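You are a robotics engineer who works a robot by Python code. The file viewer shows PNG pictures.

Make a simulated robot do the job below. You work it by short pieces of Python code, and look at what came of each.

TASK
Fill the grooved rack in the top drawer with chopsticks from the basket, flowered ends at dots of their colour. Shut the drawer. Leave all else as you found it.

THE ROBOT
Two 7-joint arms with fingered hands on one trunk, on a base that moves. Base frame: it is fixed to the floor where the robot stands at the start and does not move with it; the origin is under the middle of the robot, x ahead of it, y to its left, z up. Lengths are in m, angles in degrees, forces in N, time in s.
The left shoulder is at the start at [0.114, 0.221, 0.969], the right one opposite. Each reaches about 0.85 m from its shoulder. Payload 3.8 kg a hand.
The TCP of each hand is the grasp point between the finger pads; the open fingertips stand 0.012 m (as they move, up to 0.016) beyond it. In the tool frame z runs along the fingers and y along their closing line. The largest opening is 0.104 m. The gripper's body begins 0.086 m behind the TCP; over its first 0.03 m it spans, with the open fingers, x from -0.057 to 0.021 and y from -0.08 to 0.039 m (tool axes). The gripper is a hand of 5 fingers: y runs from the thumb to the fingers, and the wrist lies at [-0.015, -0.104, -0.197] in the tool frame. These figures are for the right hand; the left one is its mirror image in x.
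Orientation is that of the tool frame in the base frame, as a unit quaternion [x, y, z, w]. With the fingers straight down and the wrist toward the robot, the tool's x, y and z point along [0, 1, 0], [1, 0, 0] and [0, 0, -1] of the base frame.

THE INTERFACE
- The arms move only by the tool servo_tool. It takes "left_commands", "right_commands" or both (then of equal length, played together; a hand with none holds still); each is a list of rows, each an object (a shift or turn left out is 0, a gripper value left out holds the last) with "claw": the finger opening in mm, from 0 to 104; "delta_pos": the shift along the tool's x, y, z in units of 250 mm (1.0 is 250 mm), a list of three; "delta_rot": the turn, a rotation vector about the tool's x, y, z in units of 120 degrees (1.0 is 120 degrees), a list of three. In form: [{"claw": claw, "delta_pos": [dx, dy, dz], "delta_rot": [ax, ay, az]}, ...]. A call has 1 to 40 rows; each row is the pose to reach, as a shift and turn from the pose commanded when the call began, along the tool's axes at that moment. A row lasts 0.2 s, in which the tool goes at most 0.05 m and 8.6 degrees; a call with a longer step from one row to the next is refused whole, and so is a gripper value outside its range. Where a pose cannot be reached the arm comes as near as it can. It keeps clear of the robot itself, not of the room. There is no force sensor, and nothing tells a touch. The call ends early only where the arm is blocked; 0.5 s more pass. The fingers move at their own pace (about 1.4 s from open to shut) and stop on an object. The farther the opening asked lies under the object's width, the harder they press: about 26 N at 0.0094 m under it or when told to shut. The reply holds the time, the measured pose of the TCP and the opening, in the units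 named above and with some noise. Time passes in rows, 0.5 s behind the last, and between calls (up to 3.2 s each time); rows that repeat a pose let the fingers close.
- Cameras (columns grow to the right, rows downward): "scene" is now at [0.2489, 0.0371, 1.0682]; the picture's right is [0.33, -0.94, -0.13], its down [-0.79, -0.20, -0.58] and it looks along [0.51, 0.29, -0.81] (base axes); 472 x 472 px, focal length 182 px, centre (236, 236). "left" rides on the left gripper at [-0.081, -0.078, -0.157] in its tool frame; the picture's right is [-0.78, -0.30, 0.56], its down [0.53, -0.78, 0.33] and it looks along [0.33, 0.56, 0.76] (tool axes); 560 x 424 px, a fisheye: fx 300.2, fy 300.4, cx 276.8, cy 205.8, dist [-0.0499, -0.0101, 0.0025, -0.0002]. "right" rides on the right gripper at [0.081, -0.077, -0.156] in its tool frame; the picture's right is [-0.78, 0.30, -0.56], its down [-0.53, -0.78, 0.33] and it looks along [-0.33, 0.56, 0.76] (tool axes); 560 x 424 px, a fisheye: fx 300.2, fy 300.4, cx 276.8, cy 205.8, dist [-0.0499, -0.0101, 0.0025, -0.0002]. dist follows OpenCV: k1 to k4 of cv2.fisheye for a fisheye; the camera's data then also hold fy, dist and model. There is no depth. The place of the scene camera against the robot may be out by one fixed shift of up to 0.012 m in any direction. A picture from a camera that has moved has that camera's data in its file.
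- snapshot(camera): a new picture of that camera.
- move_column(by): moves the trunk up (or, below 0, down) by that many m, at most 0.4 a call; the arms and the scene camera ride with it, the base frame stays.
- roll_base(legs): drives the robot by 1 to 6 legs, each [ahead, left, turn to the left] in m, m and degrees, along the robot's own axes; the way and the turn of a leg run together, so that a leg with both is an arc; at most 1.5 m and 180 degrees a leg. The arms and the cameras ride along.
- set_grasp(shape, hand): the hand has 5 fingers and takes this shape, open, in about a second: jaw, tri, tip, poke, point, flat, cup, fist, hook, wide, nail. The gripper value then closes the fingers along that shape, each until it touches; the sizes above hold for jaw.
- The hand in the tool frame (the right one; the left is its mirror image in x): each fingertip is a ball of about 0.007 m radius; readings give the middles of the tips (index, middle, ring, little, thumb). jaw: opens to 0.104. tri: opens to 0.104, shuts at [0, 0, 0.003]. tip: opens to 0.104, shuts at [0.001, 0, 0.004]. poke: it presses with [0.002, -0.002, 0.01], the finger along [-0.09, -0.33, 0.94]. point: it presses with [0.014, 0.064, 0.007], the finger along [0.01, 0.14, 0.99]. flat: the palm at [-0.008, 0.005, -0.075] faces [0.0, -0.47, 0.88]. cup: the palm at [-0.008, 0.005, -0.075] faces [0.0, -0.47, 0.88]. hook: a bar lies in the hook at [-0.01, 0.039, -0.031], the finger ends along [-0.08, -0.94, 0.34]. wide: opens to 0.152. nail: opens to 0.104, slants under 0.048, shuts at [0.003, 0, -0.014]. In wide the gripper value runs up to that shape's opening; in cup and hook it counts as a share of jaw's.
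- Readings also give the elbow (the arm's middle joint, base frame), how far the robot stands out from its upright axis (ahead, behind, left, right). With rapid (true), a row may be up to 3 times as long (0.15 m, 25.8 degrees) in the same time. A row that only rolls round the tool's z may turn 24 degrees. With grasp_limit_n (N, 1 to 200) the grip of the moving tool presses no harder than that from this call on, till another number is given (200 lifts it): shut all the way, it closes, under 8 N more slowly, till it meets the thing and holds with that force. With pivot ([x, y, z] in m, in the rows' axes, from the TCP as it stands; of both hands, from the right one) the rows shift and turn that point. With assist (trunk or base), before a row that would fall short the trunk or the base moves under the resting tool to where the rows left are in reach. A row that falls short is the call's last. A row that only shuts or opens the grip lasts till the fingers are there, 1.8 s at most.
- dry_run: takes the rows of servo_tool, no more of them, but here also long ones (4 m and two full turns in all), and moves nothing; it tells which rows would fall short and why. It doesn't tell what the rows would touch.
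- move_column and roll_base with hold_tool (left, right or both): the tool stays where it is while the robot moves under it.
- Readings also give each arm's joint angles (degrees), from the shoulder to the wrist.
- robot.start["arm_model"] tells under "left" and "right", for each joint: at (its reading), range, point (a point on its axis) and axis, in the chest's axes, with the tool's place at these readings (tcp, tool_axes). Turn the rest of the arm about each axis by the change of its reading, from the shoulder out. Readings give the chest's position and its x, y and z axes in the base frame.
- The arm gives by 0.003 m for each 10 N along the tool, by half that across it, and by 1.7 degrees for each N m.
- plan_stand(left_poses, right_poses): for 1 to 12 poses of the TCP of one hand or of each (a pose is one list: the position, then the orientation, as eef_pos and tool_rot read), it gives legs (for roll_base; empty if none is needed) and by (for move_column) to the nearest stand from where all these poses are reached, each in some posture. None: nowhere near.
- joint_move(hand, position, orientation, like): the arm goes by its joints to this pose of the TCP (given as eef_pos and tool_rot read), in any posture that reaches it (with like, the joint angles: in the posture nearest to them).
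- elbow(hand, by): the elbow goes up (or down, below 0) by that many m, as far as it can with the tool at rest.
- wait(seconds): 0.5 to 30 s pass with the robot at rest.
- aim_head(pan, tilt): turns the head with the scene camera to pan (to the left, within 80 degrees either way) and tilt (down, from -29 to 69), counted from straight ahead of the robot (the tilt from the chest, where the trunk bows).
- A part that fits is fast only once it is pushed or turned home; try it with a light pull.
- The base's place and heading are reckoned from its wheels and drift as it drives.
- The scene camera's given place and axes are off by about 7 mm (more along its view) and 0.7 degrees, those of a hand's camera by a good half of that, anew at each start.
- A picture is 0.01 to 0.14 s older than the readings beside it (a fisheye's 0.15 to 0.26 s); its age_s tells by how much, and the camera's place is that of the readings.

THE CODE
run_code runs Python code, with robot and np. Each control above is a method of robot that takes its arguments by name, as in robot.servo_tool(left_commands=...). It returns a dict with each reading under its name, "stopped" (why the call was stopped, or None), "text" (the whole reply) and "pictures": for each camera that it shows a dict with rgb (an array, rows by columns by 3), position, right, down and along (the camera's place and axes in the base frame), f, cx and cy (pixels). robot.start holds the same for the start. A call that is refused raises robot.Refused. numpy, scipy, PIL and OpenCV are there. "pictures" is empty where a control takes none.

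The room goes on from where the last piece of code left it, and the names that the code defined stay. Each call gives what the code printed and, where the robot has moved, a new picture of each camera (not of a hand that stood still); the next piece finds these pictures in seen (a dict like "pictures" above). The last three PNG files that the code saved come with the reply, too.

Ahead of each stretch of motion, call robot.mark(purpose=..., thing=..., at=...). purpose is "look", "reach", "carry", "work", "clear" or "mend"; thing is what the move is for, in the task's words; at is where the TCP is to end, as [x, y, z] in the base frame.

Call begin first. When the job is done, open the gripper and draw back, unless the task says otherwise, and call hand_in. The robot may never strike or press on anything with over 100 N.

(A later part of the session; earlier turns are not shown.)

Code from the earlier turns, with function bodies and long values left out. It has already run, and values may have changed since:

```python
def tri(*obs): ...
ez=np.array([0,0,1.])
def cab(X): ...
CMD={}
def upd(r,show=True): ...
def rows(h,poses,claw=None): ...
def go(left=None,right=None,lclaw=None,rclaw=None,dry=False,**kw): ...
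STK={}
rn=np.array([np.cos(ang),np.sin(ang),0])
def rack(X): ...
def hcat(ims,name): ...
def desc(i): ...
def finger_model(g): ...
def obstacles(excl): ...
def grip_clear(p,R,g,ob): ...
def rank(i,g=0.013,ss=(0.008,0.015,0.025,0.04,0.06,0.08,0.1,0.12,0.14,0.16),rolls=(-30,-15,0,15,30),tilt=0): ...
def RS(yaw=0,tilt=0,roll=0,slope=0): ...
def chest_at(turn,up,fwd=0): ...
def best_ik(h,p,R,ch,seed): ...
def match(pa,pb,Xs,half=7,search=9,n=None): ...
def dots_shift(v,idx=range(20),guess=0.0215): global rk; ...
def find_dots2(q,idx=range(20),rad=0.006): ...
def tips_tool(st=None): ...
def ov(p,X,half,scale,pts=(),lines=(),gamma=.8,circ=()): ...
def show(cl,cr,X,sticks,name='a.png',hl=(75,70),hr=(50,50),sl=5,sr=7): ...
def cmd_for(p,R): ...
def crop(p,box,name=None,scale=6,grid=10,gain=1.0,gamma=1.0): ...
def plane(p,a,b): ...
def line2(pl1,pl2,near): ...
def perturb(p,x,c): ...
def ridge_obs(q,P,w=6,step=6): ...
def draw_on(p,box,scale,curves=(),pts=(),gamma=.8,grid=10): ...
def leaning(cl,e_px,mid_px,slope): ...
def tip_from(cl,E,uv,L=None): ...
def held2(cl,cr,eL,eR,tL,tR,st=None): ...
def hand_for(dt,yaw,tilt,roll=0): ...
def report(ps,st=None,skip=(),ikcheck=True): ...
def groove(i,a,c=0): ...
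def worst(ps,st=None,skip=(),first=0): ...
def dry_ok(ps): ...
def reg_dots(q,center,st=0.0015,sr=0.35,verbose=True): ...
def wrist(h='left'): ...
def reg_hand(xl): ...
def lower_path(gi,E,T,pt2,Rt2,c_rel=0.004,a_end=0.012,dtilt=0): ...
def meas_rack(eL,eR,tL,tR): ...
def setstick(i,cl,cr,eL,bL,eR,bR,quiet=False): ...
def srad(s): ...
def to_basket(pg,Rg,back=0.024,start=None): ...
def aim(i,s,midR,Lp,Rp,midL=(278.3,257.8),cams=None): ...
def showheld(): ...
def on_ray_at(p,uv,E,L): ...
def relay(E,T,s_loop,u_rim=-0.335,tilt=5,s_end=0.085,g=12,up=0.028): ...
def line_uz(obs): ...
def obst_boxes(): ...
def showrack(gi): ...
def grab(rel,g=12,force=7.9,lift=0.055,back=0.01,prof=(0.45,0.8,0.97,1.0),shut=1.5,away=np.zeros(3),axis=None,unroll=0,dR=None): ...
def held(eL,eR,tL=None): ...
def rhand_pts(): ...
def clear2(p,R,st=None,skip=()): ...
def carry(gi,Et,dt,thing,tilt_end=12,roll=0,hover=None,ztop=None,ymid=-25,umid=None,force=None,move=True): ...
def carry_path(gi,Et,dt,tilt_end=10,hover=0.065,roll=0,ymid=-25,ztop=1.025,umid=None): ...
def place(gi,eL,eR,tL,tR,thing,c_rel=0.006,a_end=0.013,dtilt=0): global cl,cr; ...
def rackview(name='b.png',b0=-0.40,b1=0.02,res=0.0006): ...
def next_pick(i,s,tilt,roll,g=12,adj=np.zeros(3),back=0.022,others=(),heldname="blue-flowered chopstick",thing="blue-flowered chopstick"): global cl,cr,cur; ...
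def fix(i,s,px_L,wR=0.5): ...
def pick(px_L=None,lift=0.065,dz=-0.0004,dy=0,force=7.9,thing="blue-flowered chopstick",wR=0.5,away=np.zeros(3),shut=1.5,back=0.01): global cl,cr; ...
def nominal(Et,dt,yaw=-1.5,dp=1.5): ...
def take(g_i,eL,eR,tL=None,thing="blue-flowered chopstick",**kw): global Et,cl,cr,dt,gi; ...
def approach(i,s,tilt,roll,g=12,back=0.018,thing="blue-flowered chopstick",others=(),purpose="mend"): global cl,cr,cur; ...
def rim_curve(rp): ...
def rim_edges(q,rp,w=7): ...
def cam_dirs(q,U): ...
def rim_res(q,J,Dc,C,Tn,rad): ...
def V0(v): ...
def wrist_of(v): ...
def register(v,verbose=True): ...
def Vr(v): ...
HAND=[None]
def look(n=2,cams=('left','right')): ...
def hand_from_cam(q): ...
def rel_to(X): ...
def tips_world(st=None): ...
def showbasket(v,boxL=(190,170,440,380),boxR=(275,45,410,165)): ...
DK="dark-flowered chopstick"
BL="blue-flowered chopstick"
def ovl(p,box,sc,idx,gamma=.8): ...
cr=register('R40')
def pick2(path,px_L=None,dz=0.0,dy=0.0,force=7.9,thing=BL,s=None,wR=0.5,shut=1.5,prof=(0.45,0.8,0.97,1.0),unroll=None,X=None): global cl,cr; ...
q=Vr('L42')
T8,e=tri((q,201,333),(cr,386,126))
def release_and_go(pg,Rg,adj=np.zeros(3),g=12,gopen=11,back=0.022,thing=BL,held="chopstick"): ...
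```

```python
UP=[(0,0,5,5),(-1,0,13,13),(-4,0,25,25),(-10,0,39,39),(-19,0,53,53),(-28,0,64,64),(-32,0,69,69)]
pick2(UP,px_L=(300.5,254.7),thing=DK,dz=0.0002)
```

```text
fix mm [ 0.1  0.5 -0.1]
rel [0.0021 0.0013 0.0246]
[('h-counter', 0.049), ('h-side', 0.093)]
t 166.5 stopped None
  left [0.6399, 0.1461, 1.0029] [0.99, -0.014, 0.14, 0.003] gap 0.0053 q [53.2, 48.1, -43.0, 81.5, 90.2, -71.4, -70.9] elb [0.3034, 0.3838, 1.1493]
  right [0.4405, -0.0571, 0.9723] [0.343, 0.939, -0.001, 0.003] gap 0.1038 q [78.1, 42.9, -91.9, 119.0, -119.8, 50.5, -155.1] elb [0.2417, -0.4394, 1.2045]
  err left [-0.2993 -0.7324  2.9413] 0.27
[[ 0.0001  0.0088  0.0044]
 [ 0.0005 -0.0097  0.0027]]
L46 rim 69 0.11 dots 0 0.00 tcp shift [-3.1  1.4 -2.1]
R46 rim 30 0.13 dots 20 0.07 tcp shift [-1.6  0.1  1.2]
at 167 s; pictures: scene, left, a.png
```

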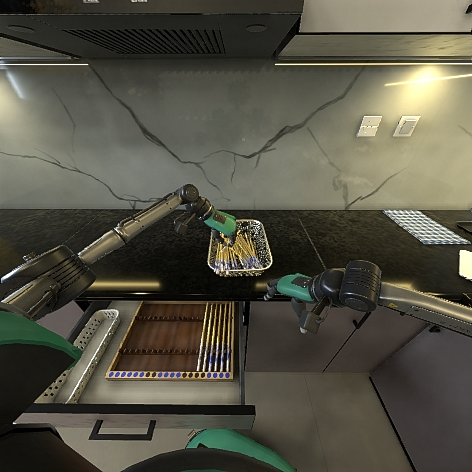

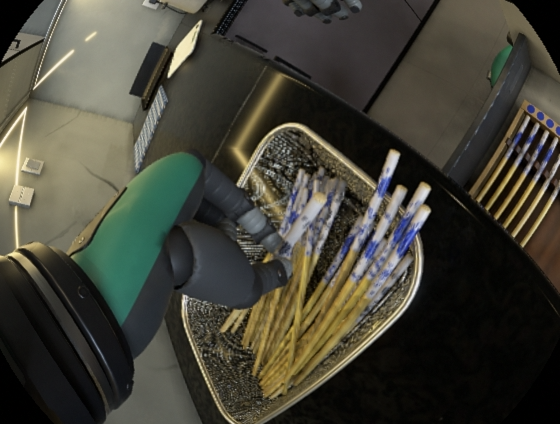

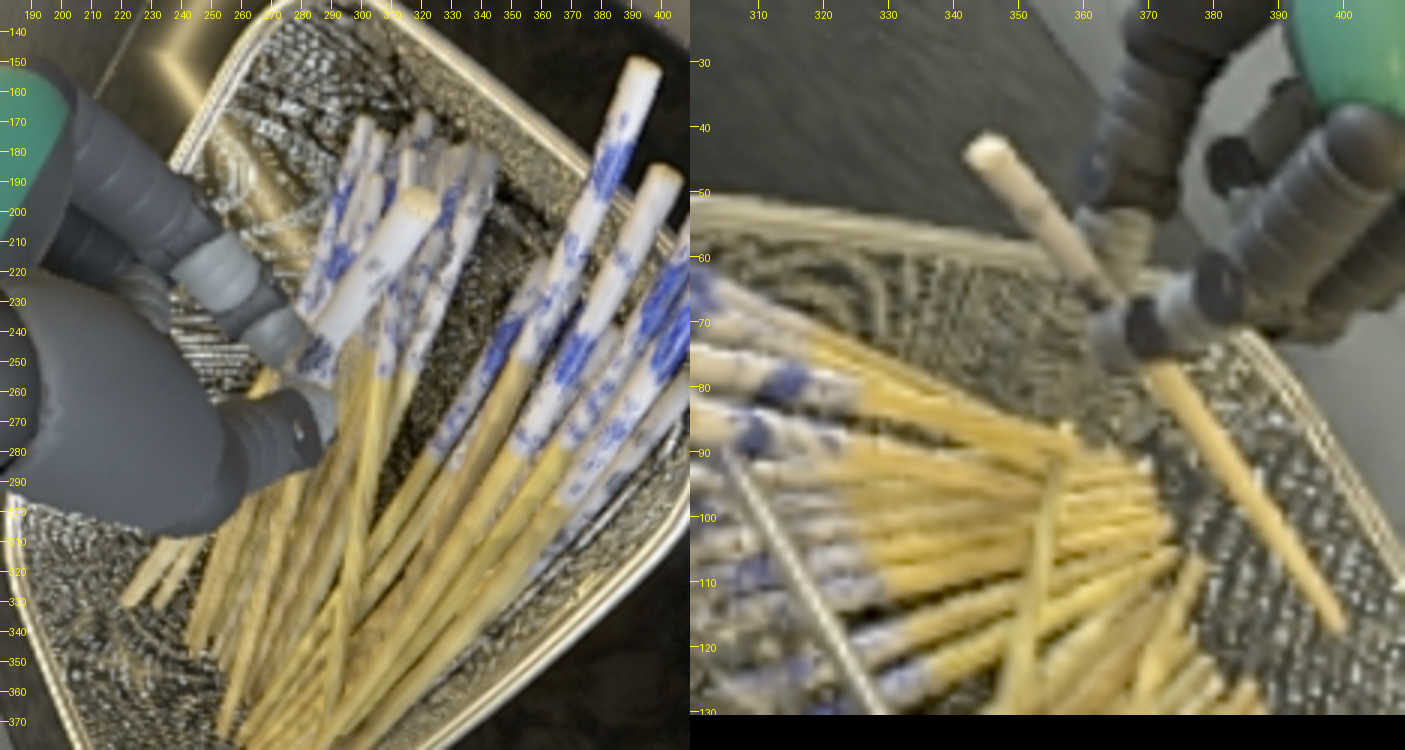

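```python
del STK[8]
take(13,(319.5,197),(345,44),thing=DK,tilt_end=14)
```

```text
end in tool [-0.0527 -0.0035 -0.0292] [0.0014, 0.0014] s 0.0626 yaw 3.3 pitch 32.4 tip [ 0.2715 -0.3032  0.9443] tip px [214.8501 327.7513]
hover 0.085 ztop 1.077 [('s-ends', 0.007), ('s-counter', 0.017), ('s-basket', 0.03), ('s-front', 0.06)]
t 170.6 stopped None
  left [0.3965, 0.212, 0.7785] [0.988, 0.097, 0.117, -0.012] gap 0.006 q [15.0, 80.2, -62.5, 113.0, 84.5, -14.4, -59.3] elb [0.1669, 0.4796, 1.196]
  right [0.4405, -0.057, 0.9723] [0.343, 0.939, -0.001, 0.003] gap 0.1038 q [78.1, 42.9, -91.9, 119.0, -119.8, 50.6, -155.1] elb [0.2417, -0.4394, 1.2045]
  err left [-0.2975 -1.269  -0.7963] 0.41
[[-0.0006  0.0079  0.0039]
 [ 0.0005 -0.0097  0.0027]]
L47 rim 0 0.00 dots 16 0.03 tcp shift [-4.9 -0.6  0.2]
R47 rim 48 0.11 dots 20 0.05 tcp shift [-2.  -0.5  0.2]
at 171 s; pictures: scene, left, a.png
```

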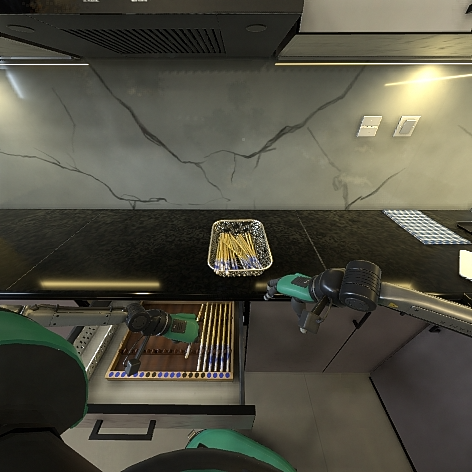

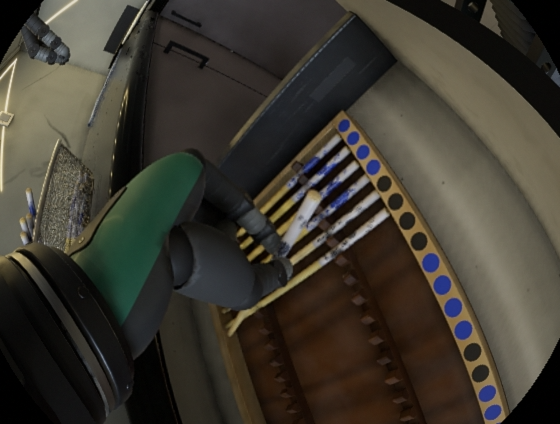

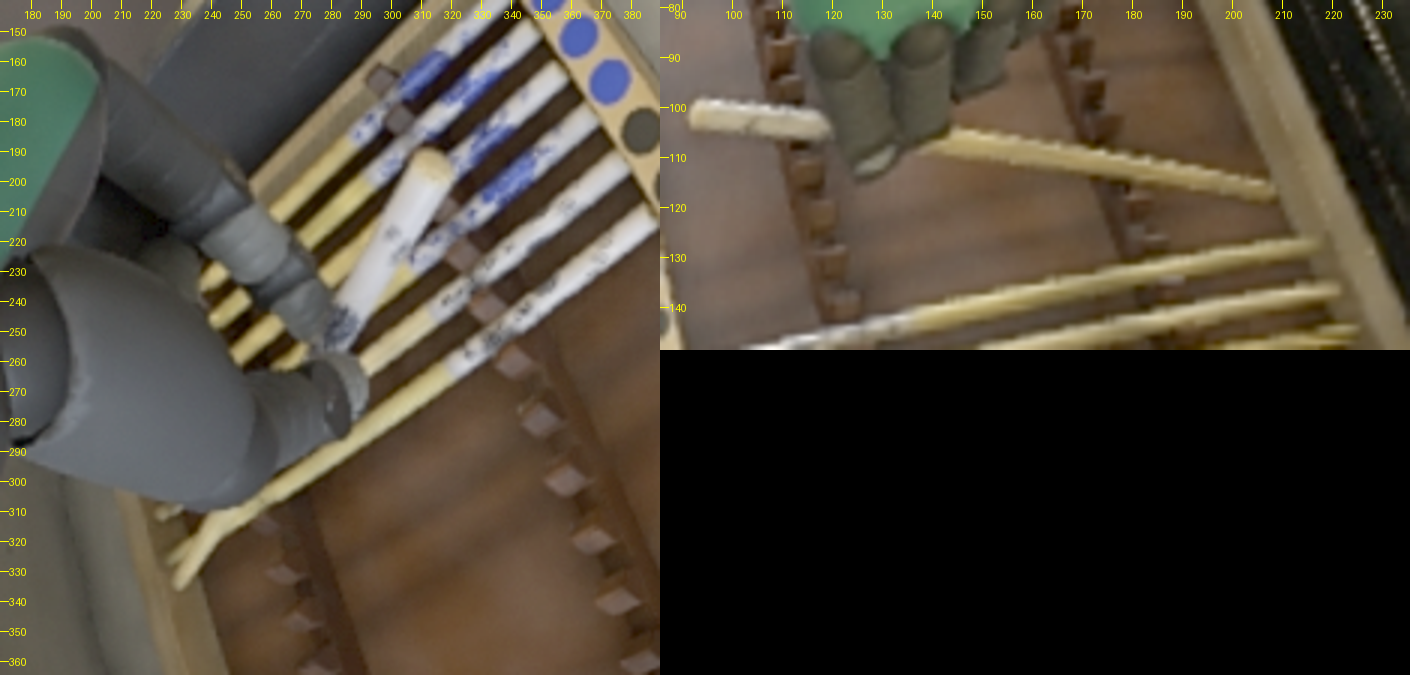

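```python
place(13,(313,194),(92.7,101.5),(228.5,334.5),(208.3,117),DK,c_rel=0.0105,dtilt=2)
```

```text
dots 16 t [-0.   0.1  0. ] r [-0.02  0.   -0.02] res 0.03 was [-0.  0.]
dots 20 t [-0.1  0.3 -0.1] r [-0.02  0.01 -0.03] res 0.03 was [ 0. -0.]
end [ 0.009  -0.2615  0.1104] [0.0007, 0.0007] tip [ 0.2495 -0.2613  0.0081] [0.0008, 0.0008] len 0.2614
 bar 0.071 groove 13.05 height 0.0840
 bar 0.196 groove 13.05 height 0.0308
s 0.0677 dyaw -0.0 shift [ 0.0089  0.0011 -0.0734] slope 23.1
[('h-front', 0.013), ('h-counter', 0.07)]
t 172.5 stopped None
  left [0.4044, 0.2168, 0.7092] [0.986, 0.097, 0.137, -0.012] gap 0.006 q [11.6, 68.7, -62.1, 98.4, 96.3, -11.8, -79.7] elb [0.1715, 0.4577, 1.1359]
  right [0.4404, -0.057, 0.9723] [0.343, 0.939, -0.001, 0.003] gap 0.1038 q [78.1, 42.9, -91.9, 119.0, -119.8, 50.6, -155.1] elb [0.2417, -0.4394, 1.2045]
  err left [-0.7675  0.6954  3.3761] 0.22
L48 rim 0 0.00 dots 14 0.05 tcp shift [-4.1  0.6  0.7]
R48 rim 46 0.12 dots 20 0.06 tcp shift [-2.  -0.6  0.2]
at 173 s; pictures: scene, left, a.png
```

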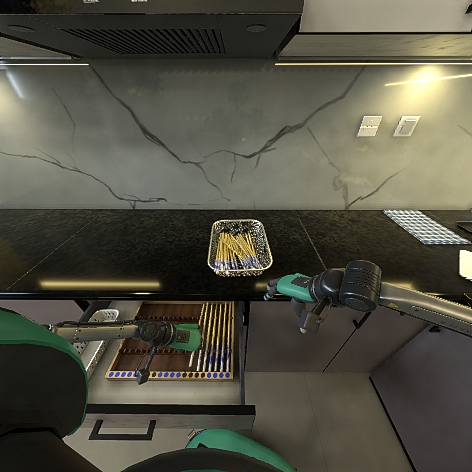

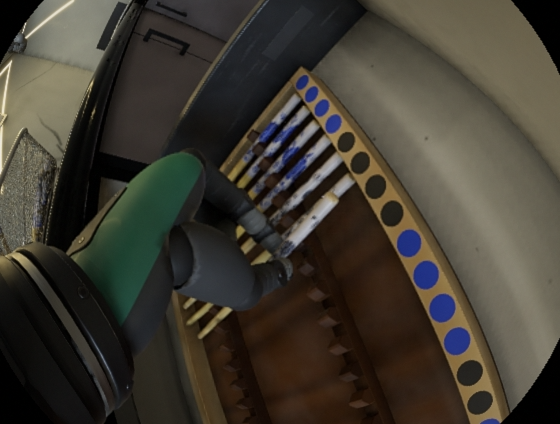

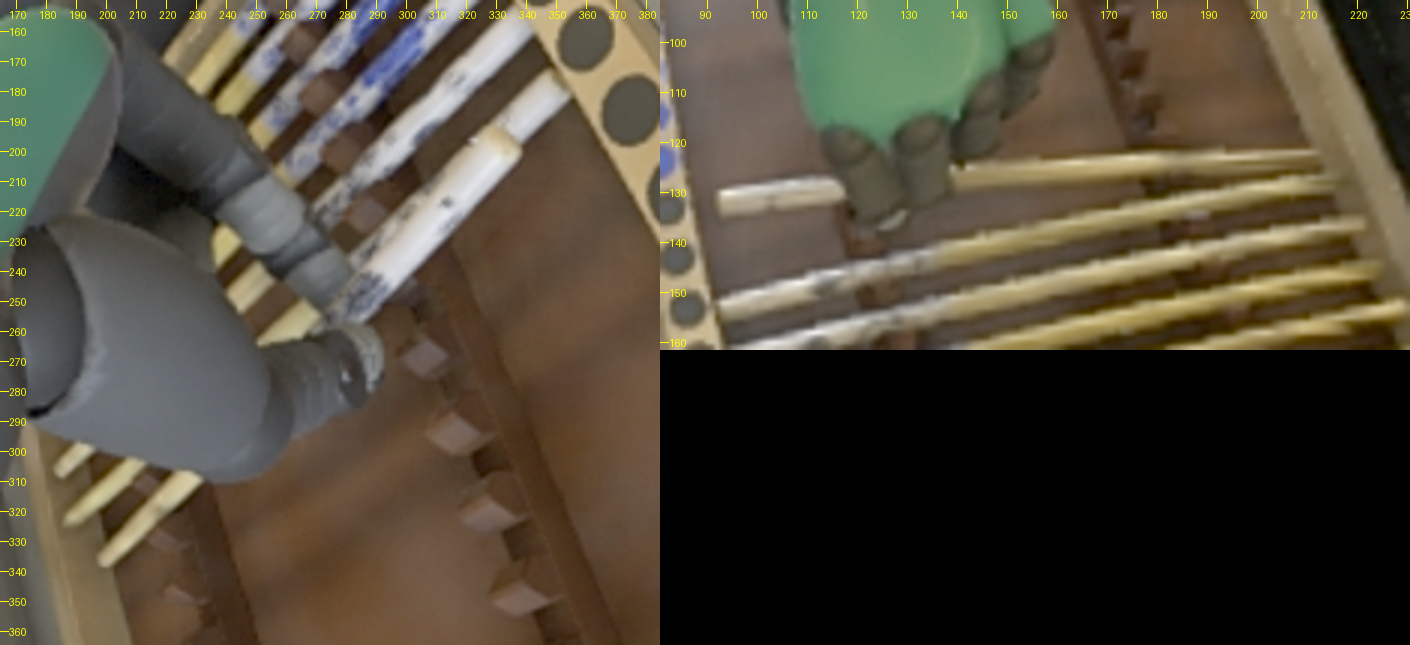

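```python
_=meas_rack((332.5,196.5),(92.5,131.8),(198.5,337),(212.7,123.3))
q=Vr('L46')
hcat([ovl(q,(250,130,450,380),3.6,list(STK)),ovl(cr,(275,45,410,165),6.6,list(STK),.9)],'b.png')
rank(3,0.012,(0.06,0.065,0.07,0.075,0.08),(-70,-60,-45,-30,-15,0,15),8)
```

```text
dots 14 t [-0.  0.  0.] r [-0.  0.  0.] res 0.05 was [-0.  0.]
dots 20 t [-0.1  0.2 -0.1] r [-0.01  0.02 -0.03] res 0.04 was [ 0. -0.]
end [ 0.0155 -0.2583  0.0257] [0.0002, 0.0002] tip [ 0.2726 -0.2621 -0.018 ] [0.0001, 0.0001] len 0.2608
 bar 0.071 groove 12.94 height 0.0162
 bar 0.196 groove 13.03 height -0.0050
stick 3 rolls (-70, -60, -45, -30, -15, 0, 15)
  s 0.06  -9.0(-1)  -4.5(-1)  -0.4(2)  -4.0(2)  -7.5(2)  -9.1(2)  -9.3(2)
  s 0.065  -6.7(-1)   0.2(-1)  -0.6(2)  -4.1(2)  -7.6(2)  -9.0(2)  -9.2(2)
  s 0.07  -2.6(-1)   2.7(2)  -0.7(2)  -4.3(2)  -7.6(2)  -8.7(2)  -8.8(2)
  s 0.075   1.1(-1)   2.6(2)  -0.9(2)  -4.5(2)  -7.9(2)  -8.7(2)  -8.9(2)
  s 0.08   4.6(2)   2.4(2)  -1.1(2)  -4.7(2)  -8.1(2)  -8.6(2)  -8.8(2)
at 173 s; pictures: b.png
```

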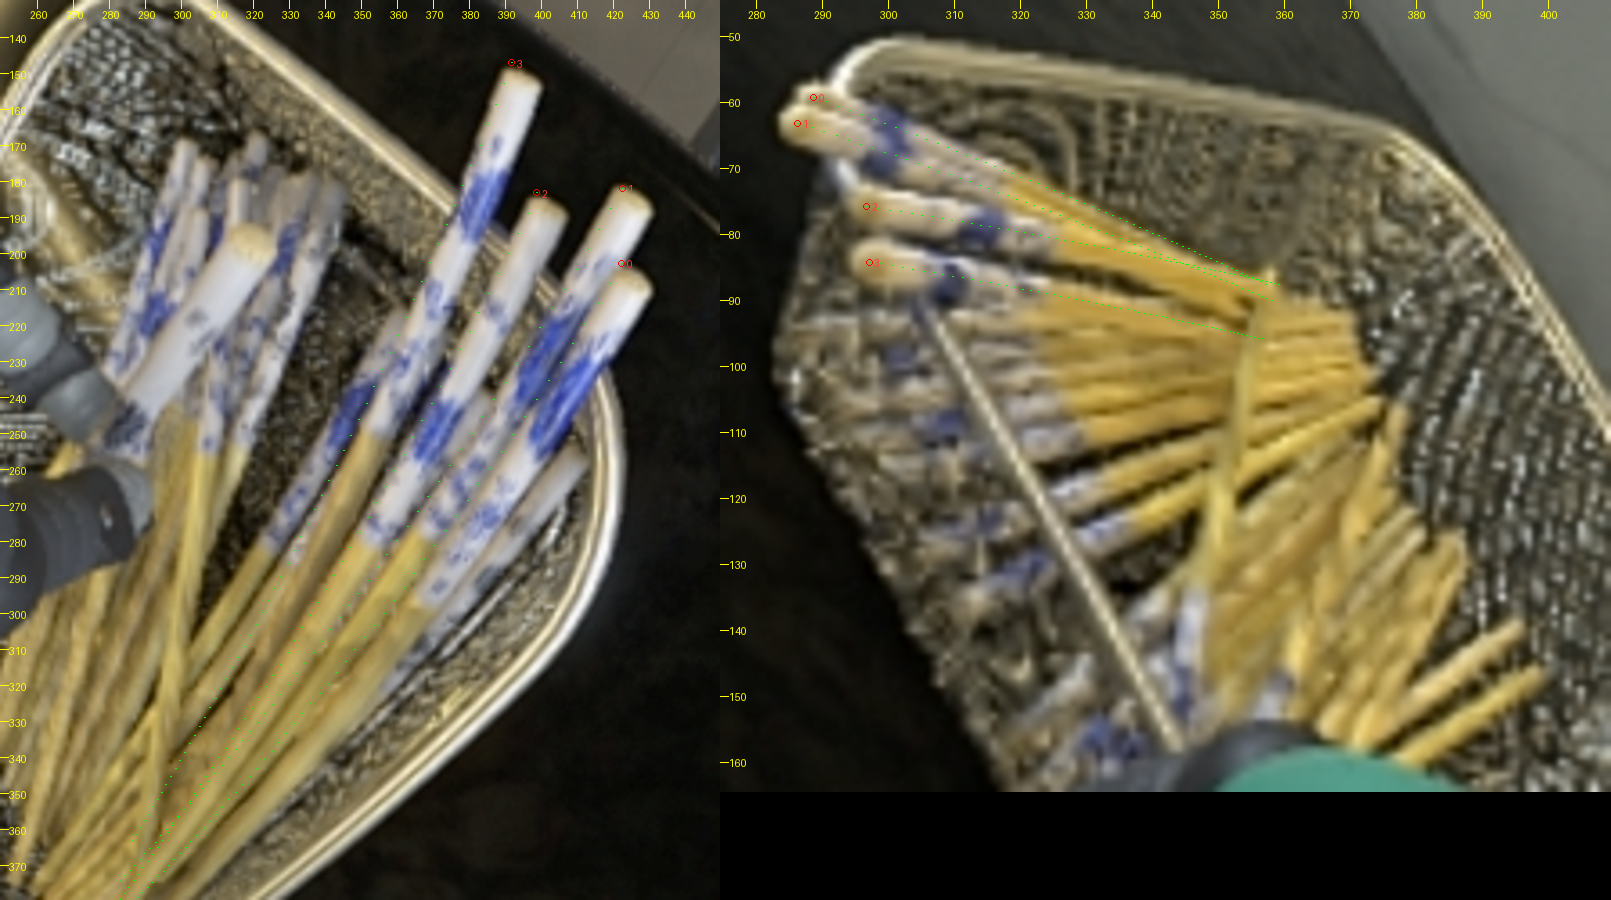

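```python
next_pick(3,0.071,10,-57,g=12,adj=-0.002*rn-0.004*ez,others=(2,),heldname=DK,thing=BL)
rackview('b.png')
```

```text
room (np.float64(0.0020143257594747756), np.int64(2))
[('h-rhand', 0.048), ('h-counter', 0.071), ('h-front', 0.098)]
t 177.0 stopped None
  left [0.6071, 0.1236, 0.9571] [0.89, -0.016, 0.004, -0.456] gap 0.0117 q [69.3, 20.4, -68.7, 62.8, 52.9, -103.2, -47.4] elb [0.3749, 0.2409, 1.1642]
  right [0.4407, -0.0584, 0.9733] [0.343, 0.939, 0.0, 0.003] gap 0.1038 q [78.1, 42.9, -91.9, 119.0, -119.8, 50.5, -155.1] elb [0.2417, -0.4394, 1.2045]
  err left [-1.3135  0.7902  3.1753] 0.21
[[-0.0013  0.0133  0.0042]
 [-0.0005 -0.0138  0.0034]]
L49 rim 82 0.16 dots 20 0.14 tcp shift [-1.4 -1.   1.1]
R49 rim 49 0.12 dots 20 0.07 tcp shift [-3.2  0.6  2.4]
rel [0.0035 0.0048 0.0244]
at 177 s; pictures: scene, left, a.png, b.png
```

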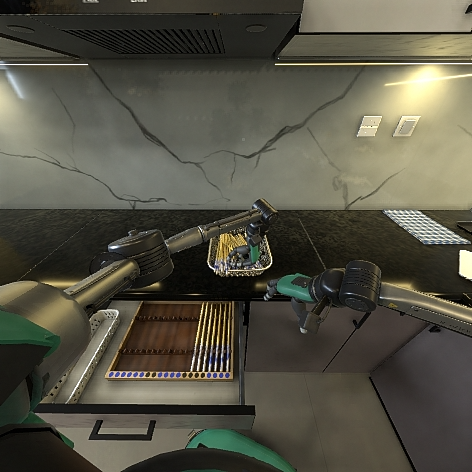

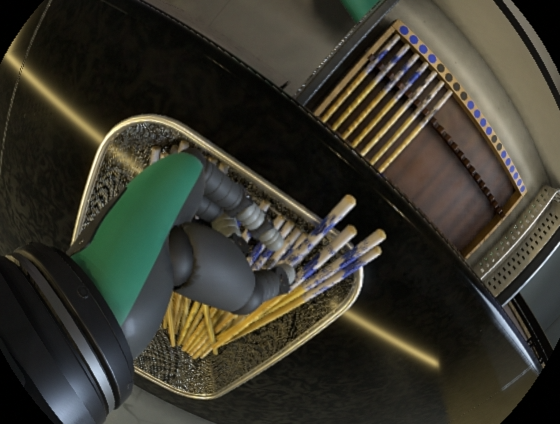

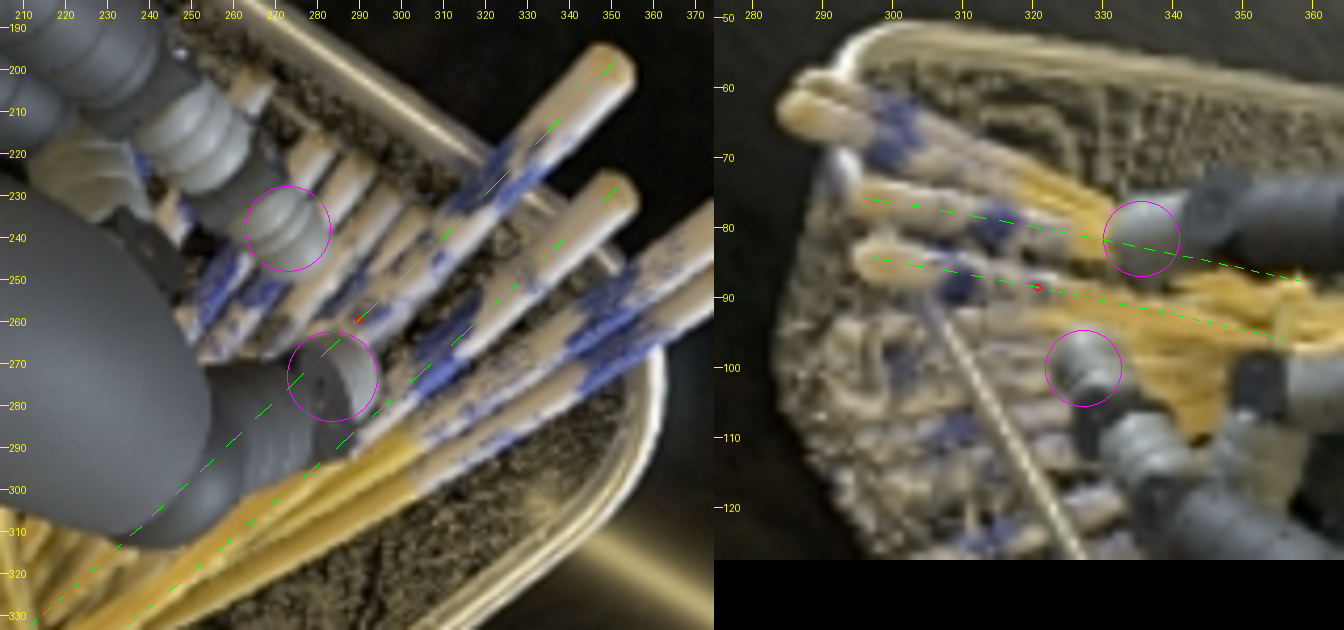

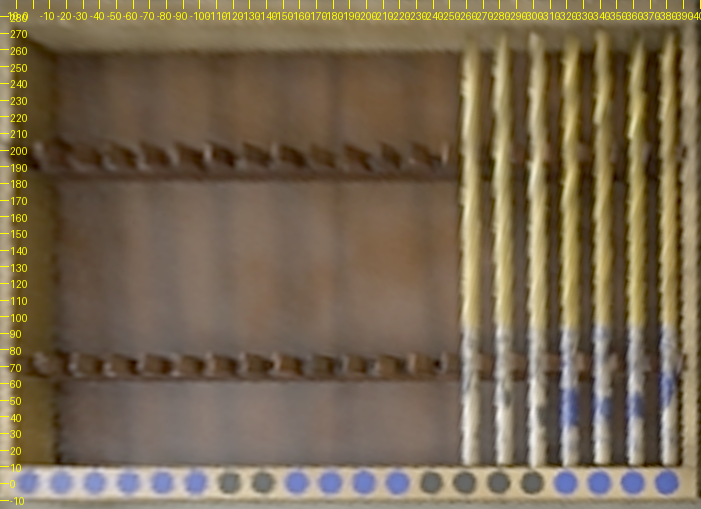

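```python
LOW=[(0,-1,6,1),(-3,-3,14,3),(-11,-5,25,7),(-22,-6,36,14),(-32,-6,47,27),(-38,-6,58,46),(-40,-6,66,61)]
pick2(LOW,px_L=(296.5,256),dz=0.0)
```

```text
fix mm [-0.4  1.9 -0.8]
rel [0.0026 0.0044 0.0263]
[('h-counter', 0.053), ('h-rhand', 0.078)]
t 180.2 stopped None
  left [0.5755, 0.1297, 1.0039] [0.98, 0.099, 0.046, -0.164] gap 0.0045 q [54.7, 45.8, -46.6, 96.2, 70.5, -86.5, -35.0] elb [0.3113, 0.37, 1.1491]
  right [0.4407, -0.0582, 0.9733] [0.343, 0.939, -0.001, 0.003] gap 0.1038 q [78.0, 42.9, -92.0, 118.9, -119.8, 50.5, -155.1] elb [0.2403, -0.4385, 1.207]
  err left [1.7833 1.2666 1.1623] 0.11
[[-0.0002  0.0075  0.004 ]
 [ 0.0009 -0.0116  0.0017]]
L50 rim 64 0.10 dots 13 0.10 tcp shift [-3.8  0.2 -0.6]
R50 rim 24 0.28 dots 20 0.09 tcp shift [-1.8  0.6  4.9]
at 180 s; pictures: scene, left, a.png
```

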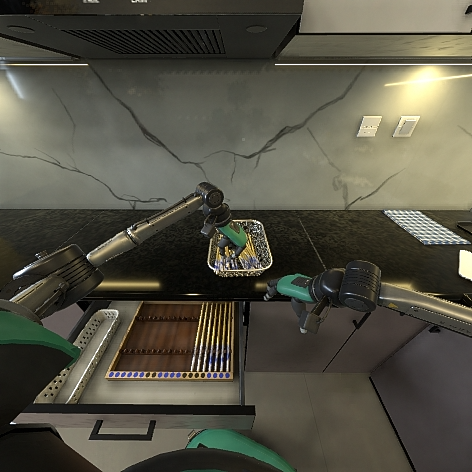

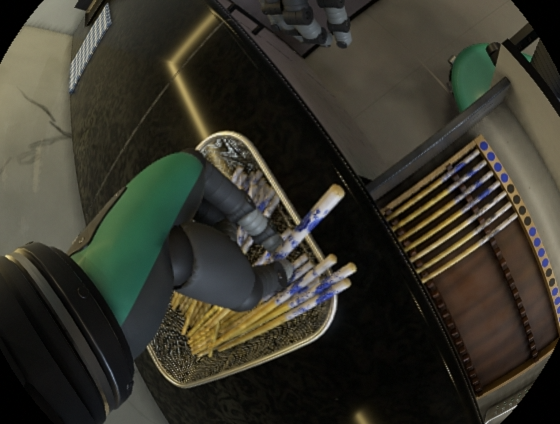

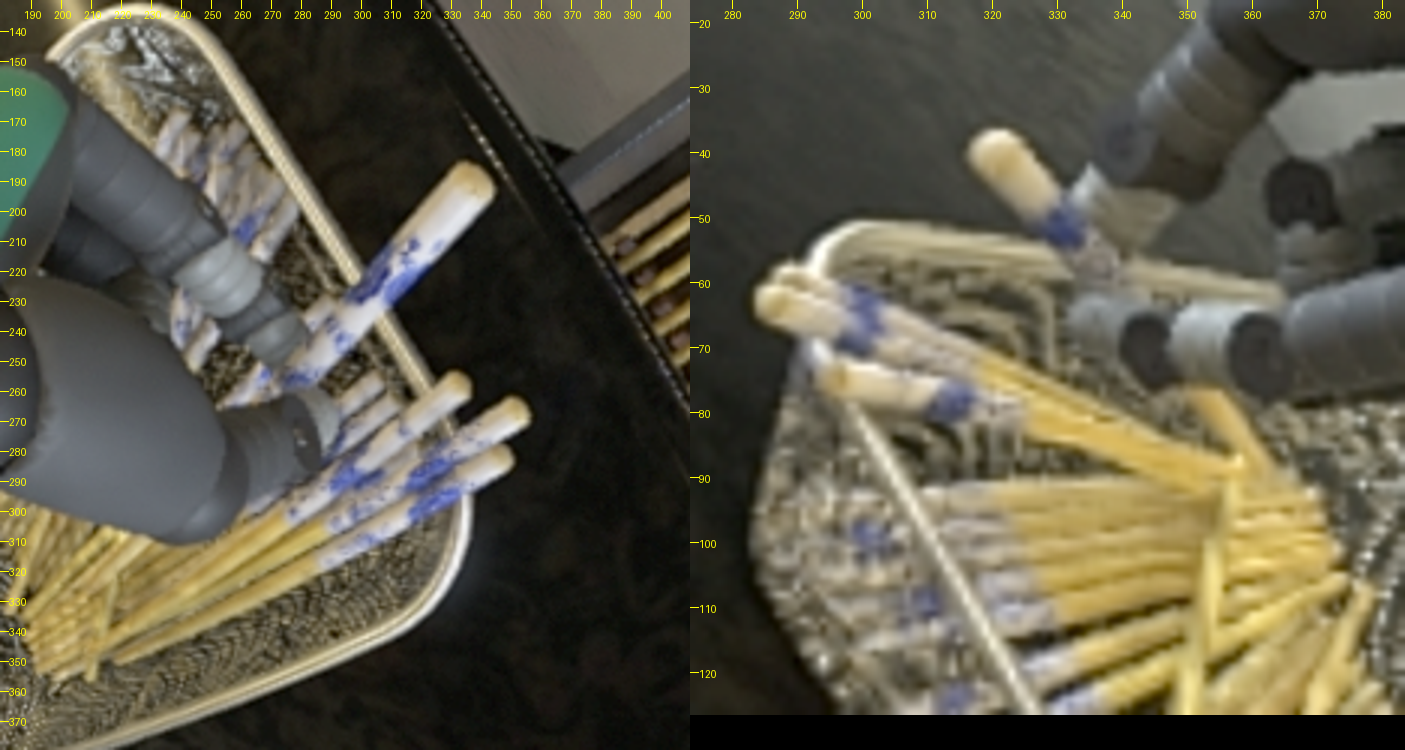

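```python
del STK[3]
take(11,(338.5,188),(320.5,40),thing=BL,tilt_end=13)
```

```text
end in tool [-0.0657 -0.0076 -0.0359] [0.0013, 0.0013] s 0.0772 yaw 4.8 pitch 31.4 tip [ 0.1889 -0.2363  0.9272] tip px [214.0138 323.3429]
hover 0.080 ztop 1.068 [('s-ends', 0.017), ('s-counter', 0.018), ('s-basket', 0.027), ('s-front', 0.057)]
t 184.1 stopped None
  left [0.4016, 0.2549, 0.7765] [0.989, 0.1, 0.11, -0.013] gap 0.005 q [19.3, 83.0, -67.5, 107.7, 114.9, -15.2, -88.5] elb [0.1724, 0.4851, 1.2085]
  right [0.4405, -0.0579, 0.9735] [0.343, 0.939, -0.001, 0.003] gap 0.1038 q [77.9, 42.9, -92.0, 118.8, -120.0, 50.4, -155.1] elb [0.2403, -0.4385, 1.207]
  err left [-0.7487  0.7572  2.3318] 0.27
[[-0.0015  0.0082  0.004 ]
 [ 0.0004 -0.01    0.0027]]
L51 rim 0 0.00 dots 18 0.06 tcp shift [-2.3 -0.4  0.9]
R51 rim 42 0.11 dots 20 0.06 tcp shift [-1.5 -1.   1.3]
at 184 s; pictures: scene, left, a.png
```

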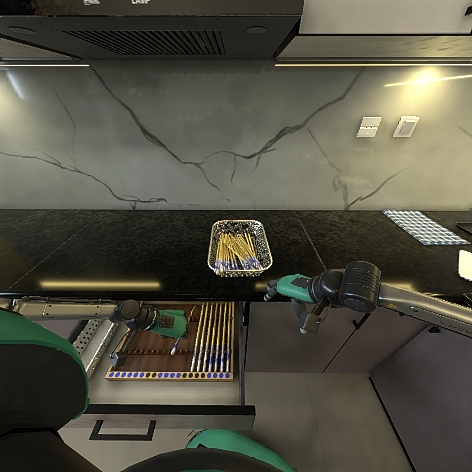

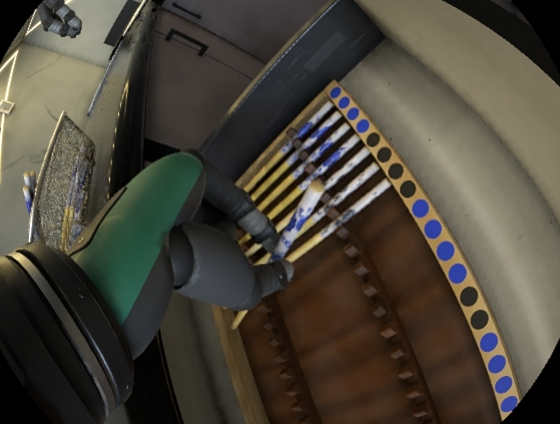

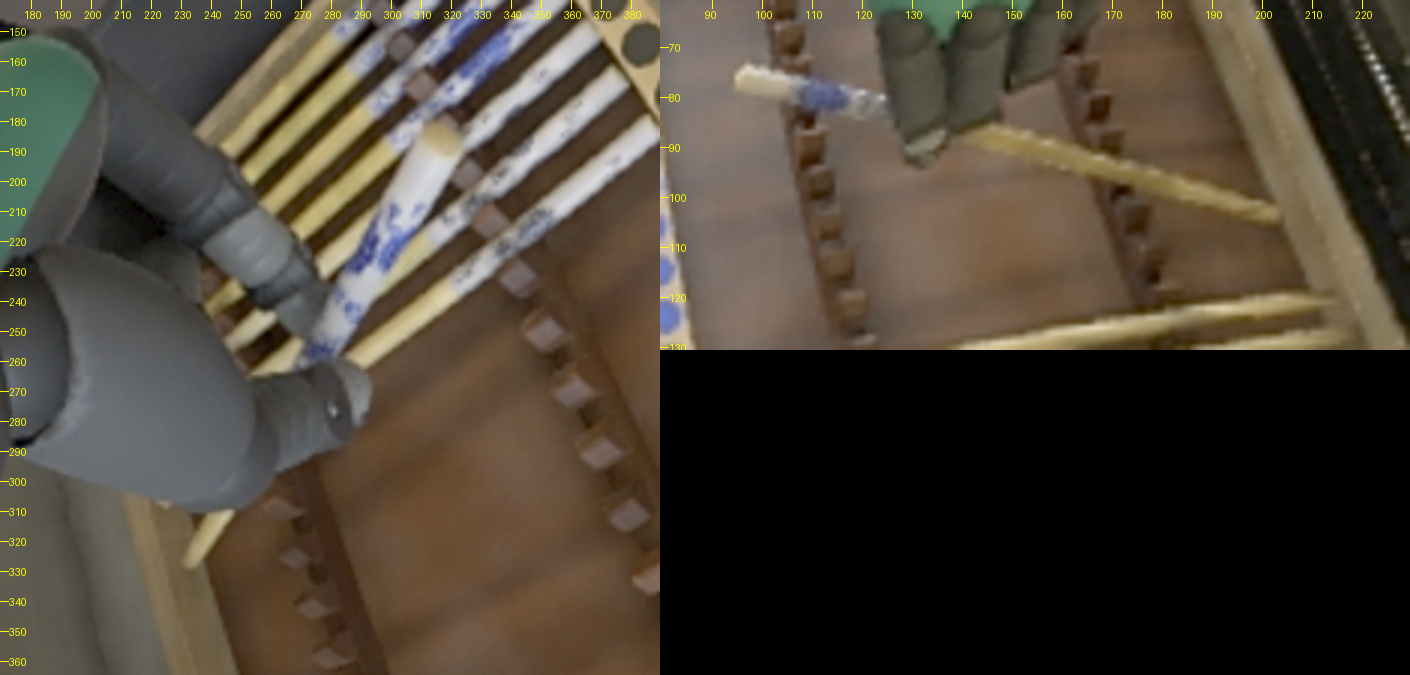

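```python
place(11,(316.5,184.5),(95.2,76),(232.5,327.5),(203.3,104),BL,c_rel=0.006,a_end=0.0122)
```

```text
dots 18 t [ 0.  -0.1  0.1] r [0.01 0.01 0.  ] res 0.07 was [-0. -0.]
dots 20 t [-0.2  0.5 -0.3] r [-0.03  0.03 -0.05] res 0.03 was [ 0. -0.]
end [ 0.0177 -0.2186  0.1159] [0.0003, 0.0003] tip [ 0.2542 -0.2254  0.0025] [0.001, 0.001] len 0.2624
 bar 0.071 groove 10.99 height 0.0904
 bar 0.196 groove 11.17 height 0.0304
s 0.0740 dyaw 1.7 shift [ 0.0015  0.0002 -0.0779] slope 25.6
[('h-front', 0.022), ('h-counter', 0.06)]
t 186.2 stopped None
  left [0.4055, 0.2553, 0.6966] [0.987, 0.116, 0.109, -0.014] gap 0.0 q [12.1, 69.7, -62.9, 92.5, 121.2, -14.9, -101.4] elb [0.1722, 0.4597, 1.1463]
  right [0.4405, -0.0579, 0.9734] [0.343, 0.939, -0.001, 0.003] gap 0.1038 q [77.9, 42.9, -92.0, 118.8, -120.0, 50.4, -155.1] elb [0.2403, -0.4385, 1.207]
  err left [1.7078 0.6755 0.3602] 0.19
L52 rim 0 0.00 dots 16 0.10 tcp shift [-3.1 -1.3  0.9]
R52 rim 34 0.13 dots 20 0.07 tcp shift [-1.5 -1.   1.4]
at 186 s; pictures: scene, left, a.png
```

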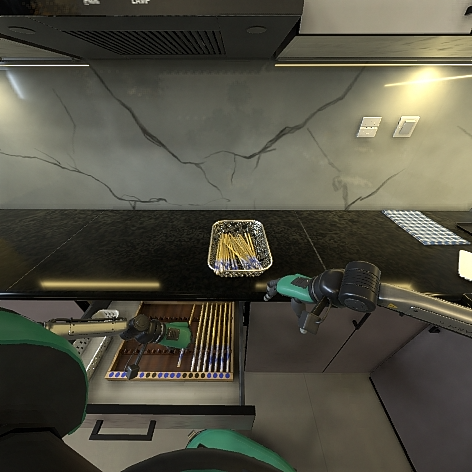

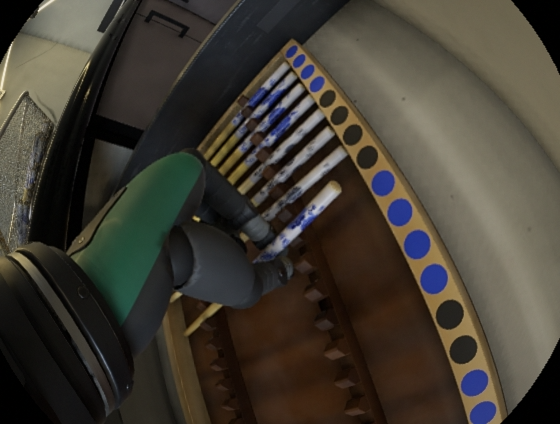

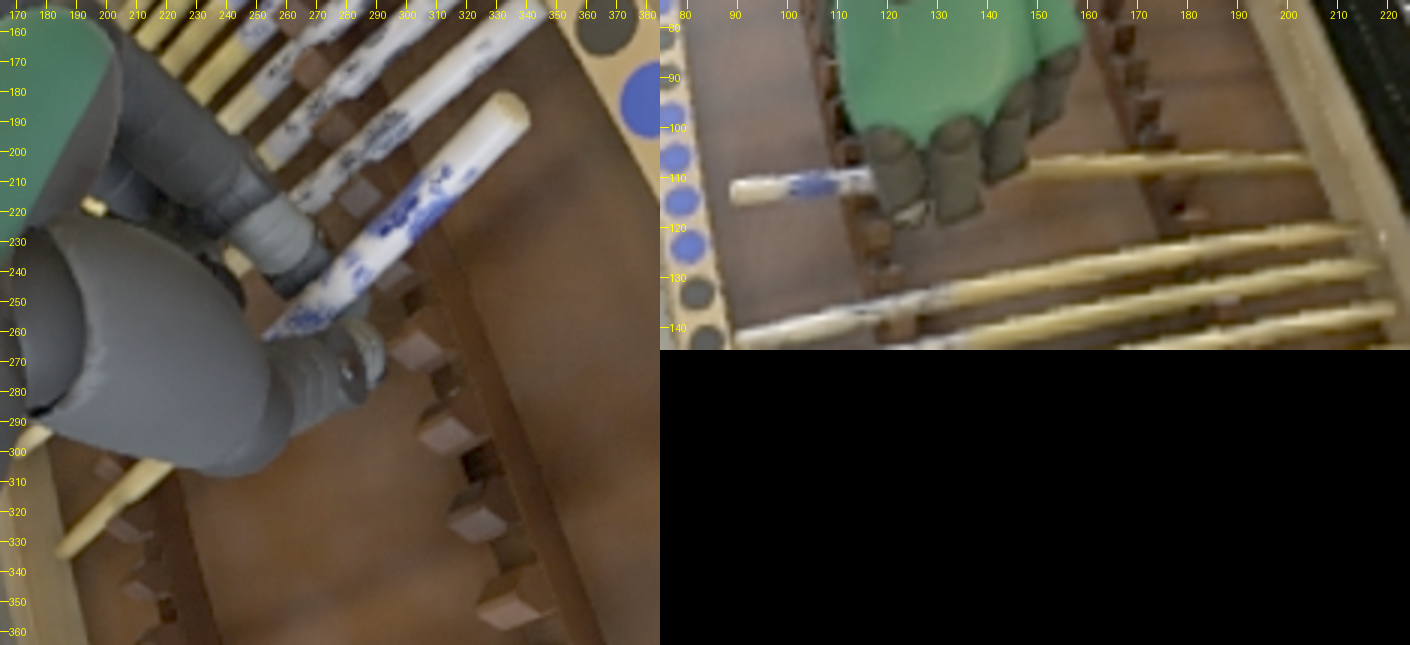

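```python
E,T,pt2,Rt2=meas_rack((335.5,185.5),(89.3,112.8),(185,334),(205.3,107.2))
print('tips',rack(HAND[0][0]+HAND[0][1].apply(tips_tool())))
d=(T-E)/np.linalg.norm(T-E); Et_=HAND[0][1].inv().apply(E-HAND[0][0]); dt_=HAND[0][1].inv().apply(d); print(Et_-dt_*Et_[0]/dt_[0])
q=Vr('L50')
hcat([ovl(q,(180,220,380,380),4.6,list(STK)),ovl(cr,(275,45,410,165),6.6,list(STK),.9)],'b.png')
rank(2,0.012,(0.055,0.06,0.065,0.07),(-70,-60,-45,-30,-15,0),6)
```

```text
dots 16 t [-0.  -0.   0.1] r [0.01 0.01 0.01] res 0.1 was [-0.  -0.1]
dots 20 t [-0.2  0.5 -0.3] r [-0.03  0.03 -0.05] res 0.03 was [ 0. -0.]
end [ 0.0156 -0.2207  0.0275] [0.0003, 0.0003] tip [ 0.2721 -0.2195 -0.0189] [0.0001, 0.0001] len 0.2606
 bar 0.071 groove 11.00 height 0.0174
 bar 0.196 groove 10.97 height -0.0052
tips [[ 0.0837 -0.2271  0.0039]
 [ 0.0838 -0.2137  0.0054]]
[ 0.     -0.0018 -0.0078]
stick 2 rolls (-70, -60, -45, -30, -15, 0)
  s 0.055   2.6(1)   0.8(1)  -2.2(1)  -5.2(1)  -7.9(1)  -8.3(1)
  s 0.06   2.5(1)   0.7(1)  -2.2(1)  -5.0(1)  -7.5(1)  -7.9(1)
  s 0.065   2.4(1)   0.6(1)  -2.1(1)  -4.9(1)  -7.2(1)  -7.6(1)
  s 0.07   2.4(1)   0.7(1)  -2.0(1)  -4.7(1)  -6.8(1)  -7.3(0)
at 186 s; pictures: b.png
```

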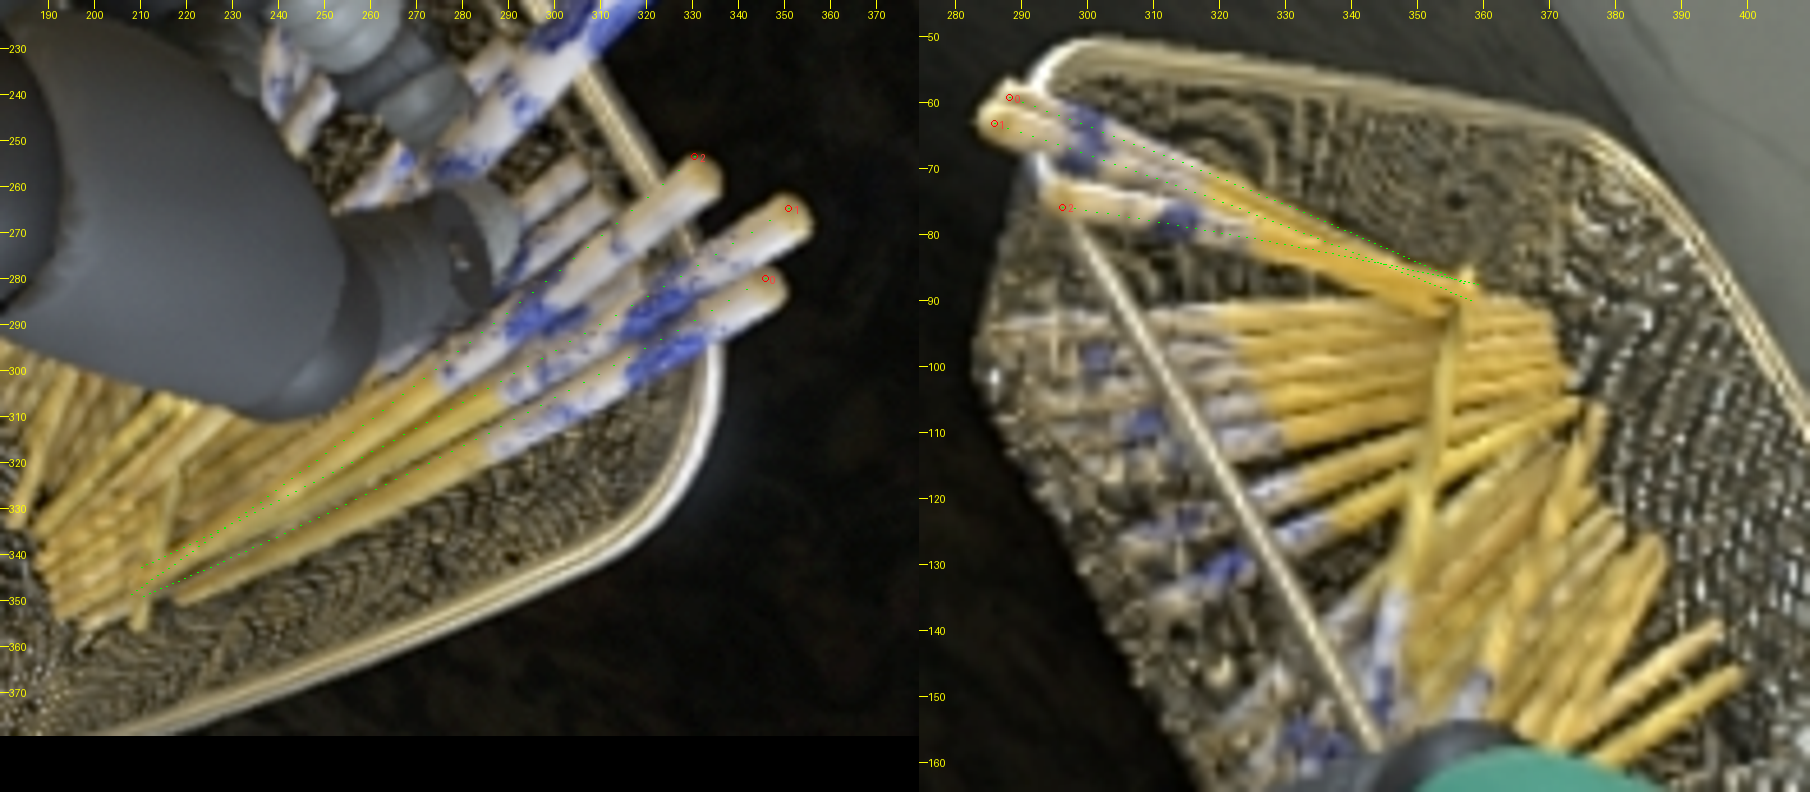

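```python
def release_and_go(pg,Rg,adj=np.zeros(3),g=12,gopen=11.5,back=0.022,thing=BL,held="chopstick"):
    p0,R0=CMD['left']; pre=[(p0+adj,R0)]*2 if np.linalg.norm(adj)>0.0004 else []
    empty=held is None
    st=(p0+adj,R0); ps=to_basket(pg,Rg,back,st); wo=worst(ps[3:],skip=('basket','ends')); print(wo[:3])
    if wo[0][1]<0.008: print('TOO CLOSE, not moved'); return False
    if not dry_ok(pre+[st]+ps+[cmd_for(pg,Rg)]): return False
    if not empty:
        robot.mark(purpose="clear",thing=held,at=list(st[0]))
        r=robot.servo_tool(left_commands=rows('left',pre+[st],[None]*len(pre)+[gopen])); upd(r,False); CMD['left']=st
    robot.mark(purpose="reach",thing=thing,at=list(pg))
    r=go(left=ps,lclaw=[None if empty else gopen]*3+[g]*(len(ps)-3)); print(tips_tool()); return True
next_pick(2,0.063,8,-61,g=12,others=(1,),heldname=BL,thing=BL)
rackview('b.png')
```

```text
room (np.float64(0.0008380843153064079), np.int64(1))
[('h-counter', 0.059), ('h-rhand', 0.06), ('h-front', 0.1)]
t 190.8 stopped None
  left [0.6157, 0.1385, 0.9537] [0.871, 0.0, -0.018, -0.492] gap 0.0108 q [74.3, 17.6, -78.1, 53.8, 57.8, -101.3, -47.1] elb [0.3811, 0.2229, 1.1802]
  right [0.4404, -0.0578, 0.9726] [0.343, 0.939, 0.0, 0.003] gap 0.1038 q [78.1, 42.9, -91.9, 119.0, -119.8, 50.5, -155.1] elb [0.2403, -0.4385, 1.207]
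  err left [-0.0269 -1.358   2.4846] 0.16
[[-0.0011  0.0117  0.0032]
 [-0.0005 -0.0127  0.0029]]
L53 rim 85 0.15 dots 20 0.13 tcp shift [-1.  -2.3  0.6]
R53 rim 42 0.09 dots 20 0.06 tcp shift [-1.5 -0.9  1.2]
rel [0.0022 0.0023 0.0256]
at 191 s; pictures: scene, left, a.png, b.png
```

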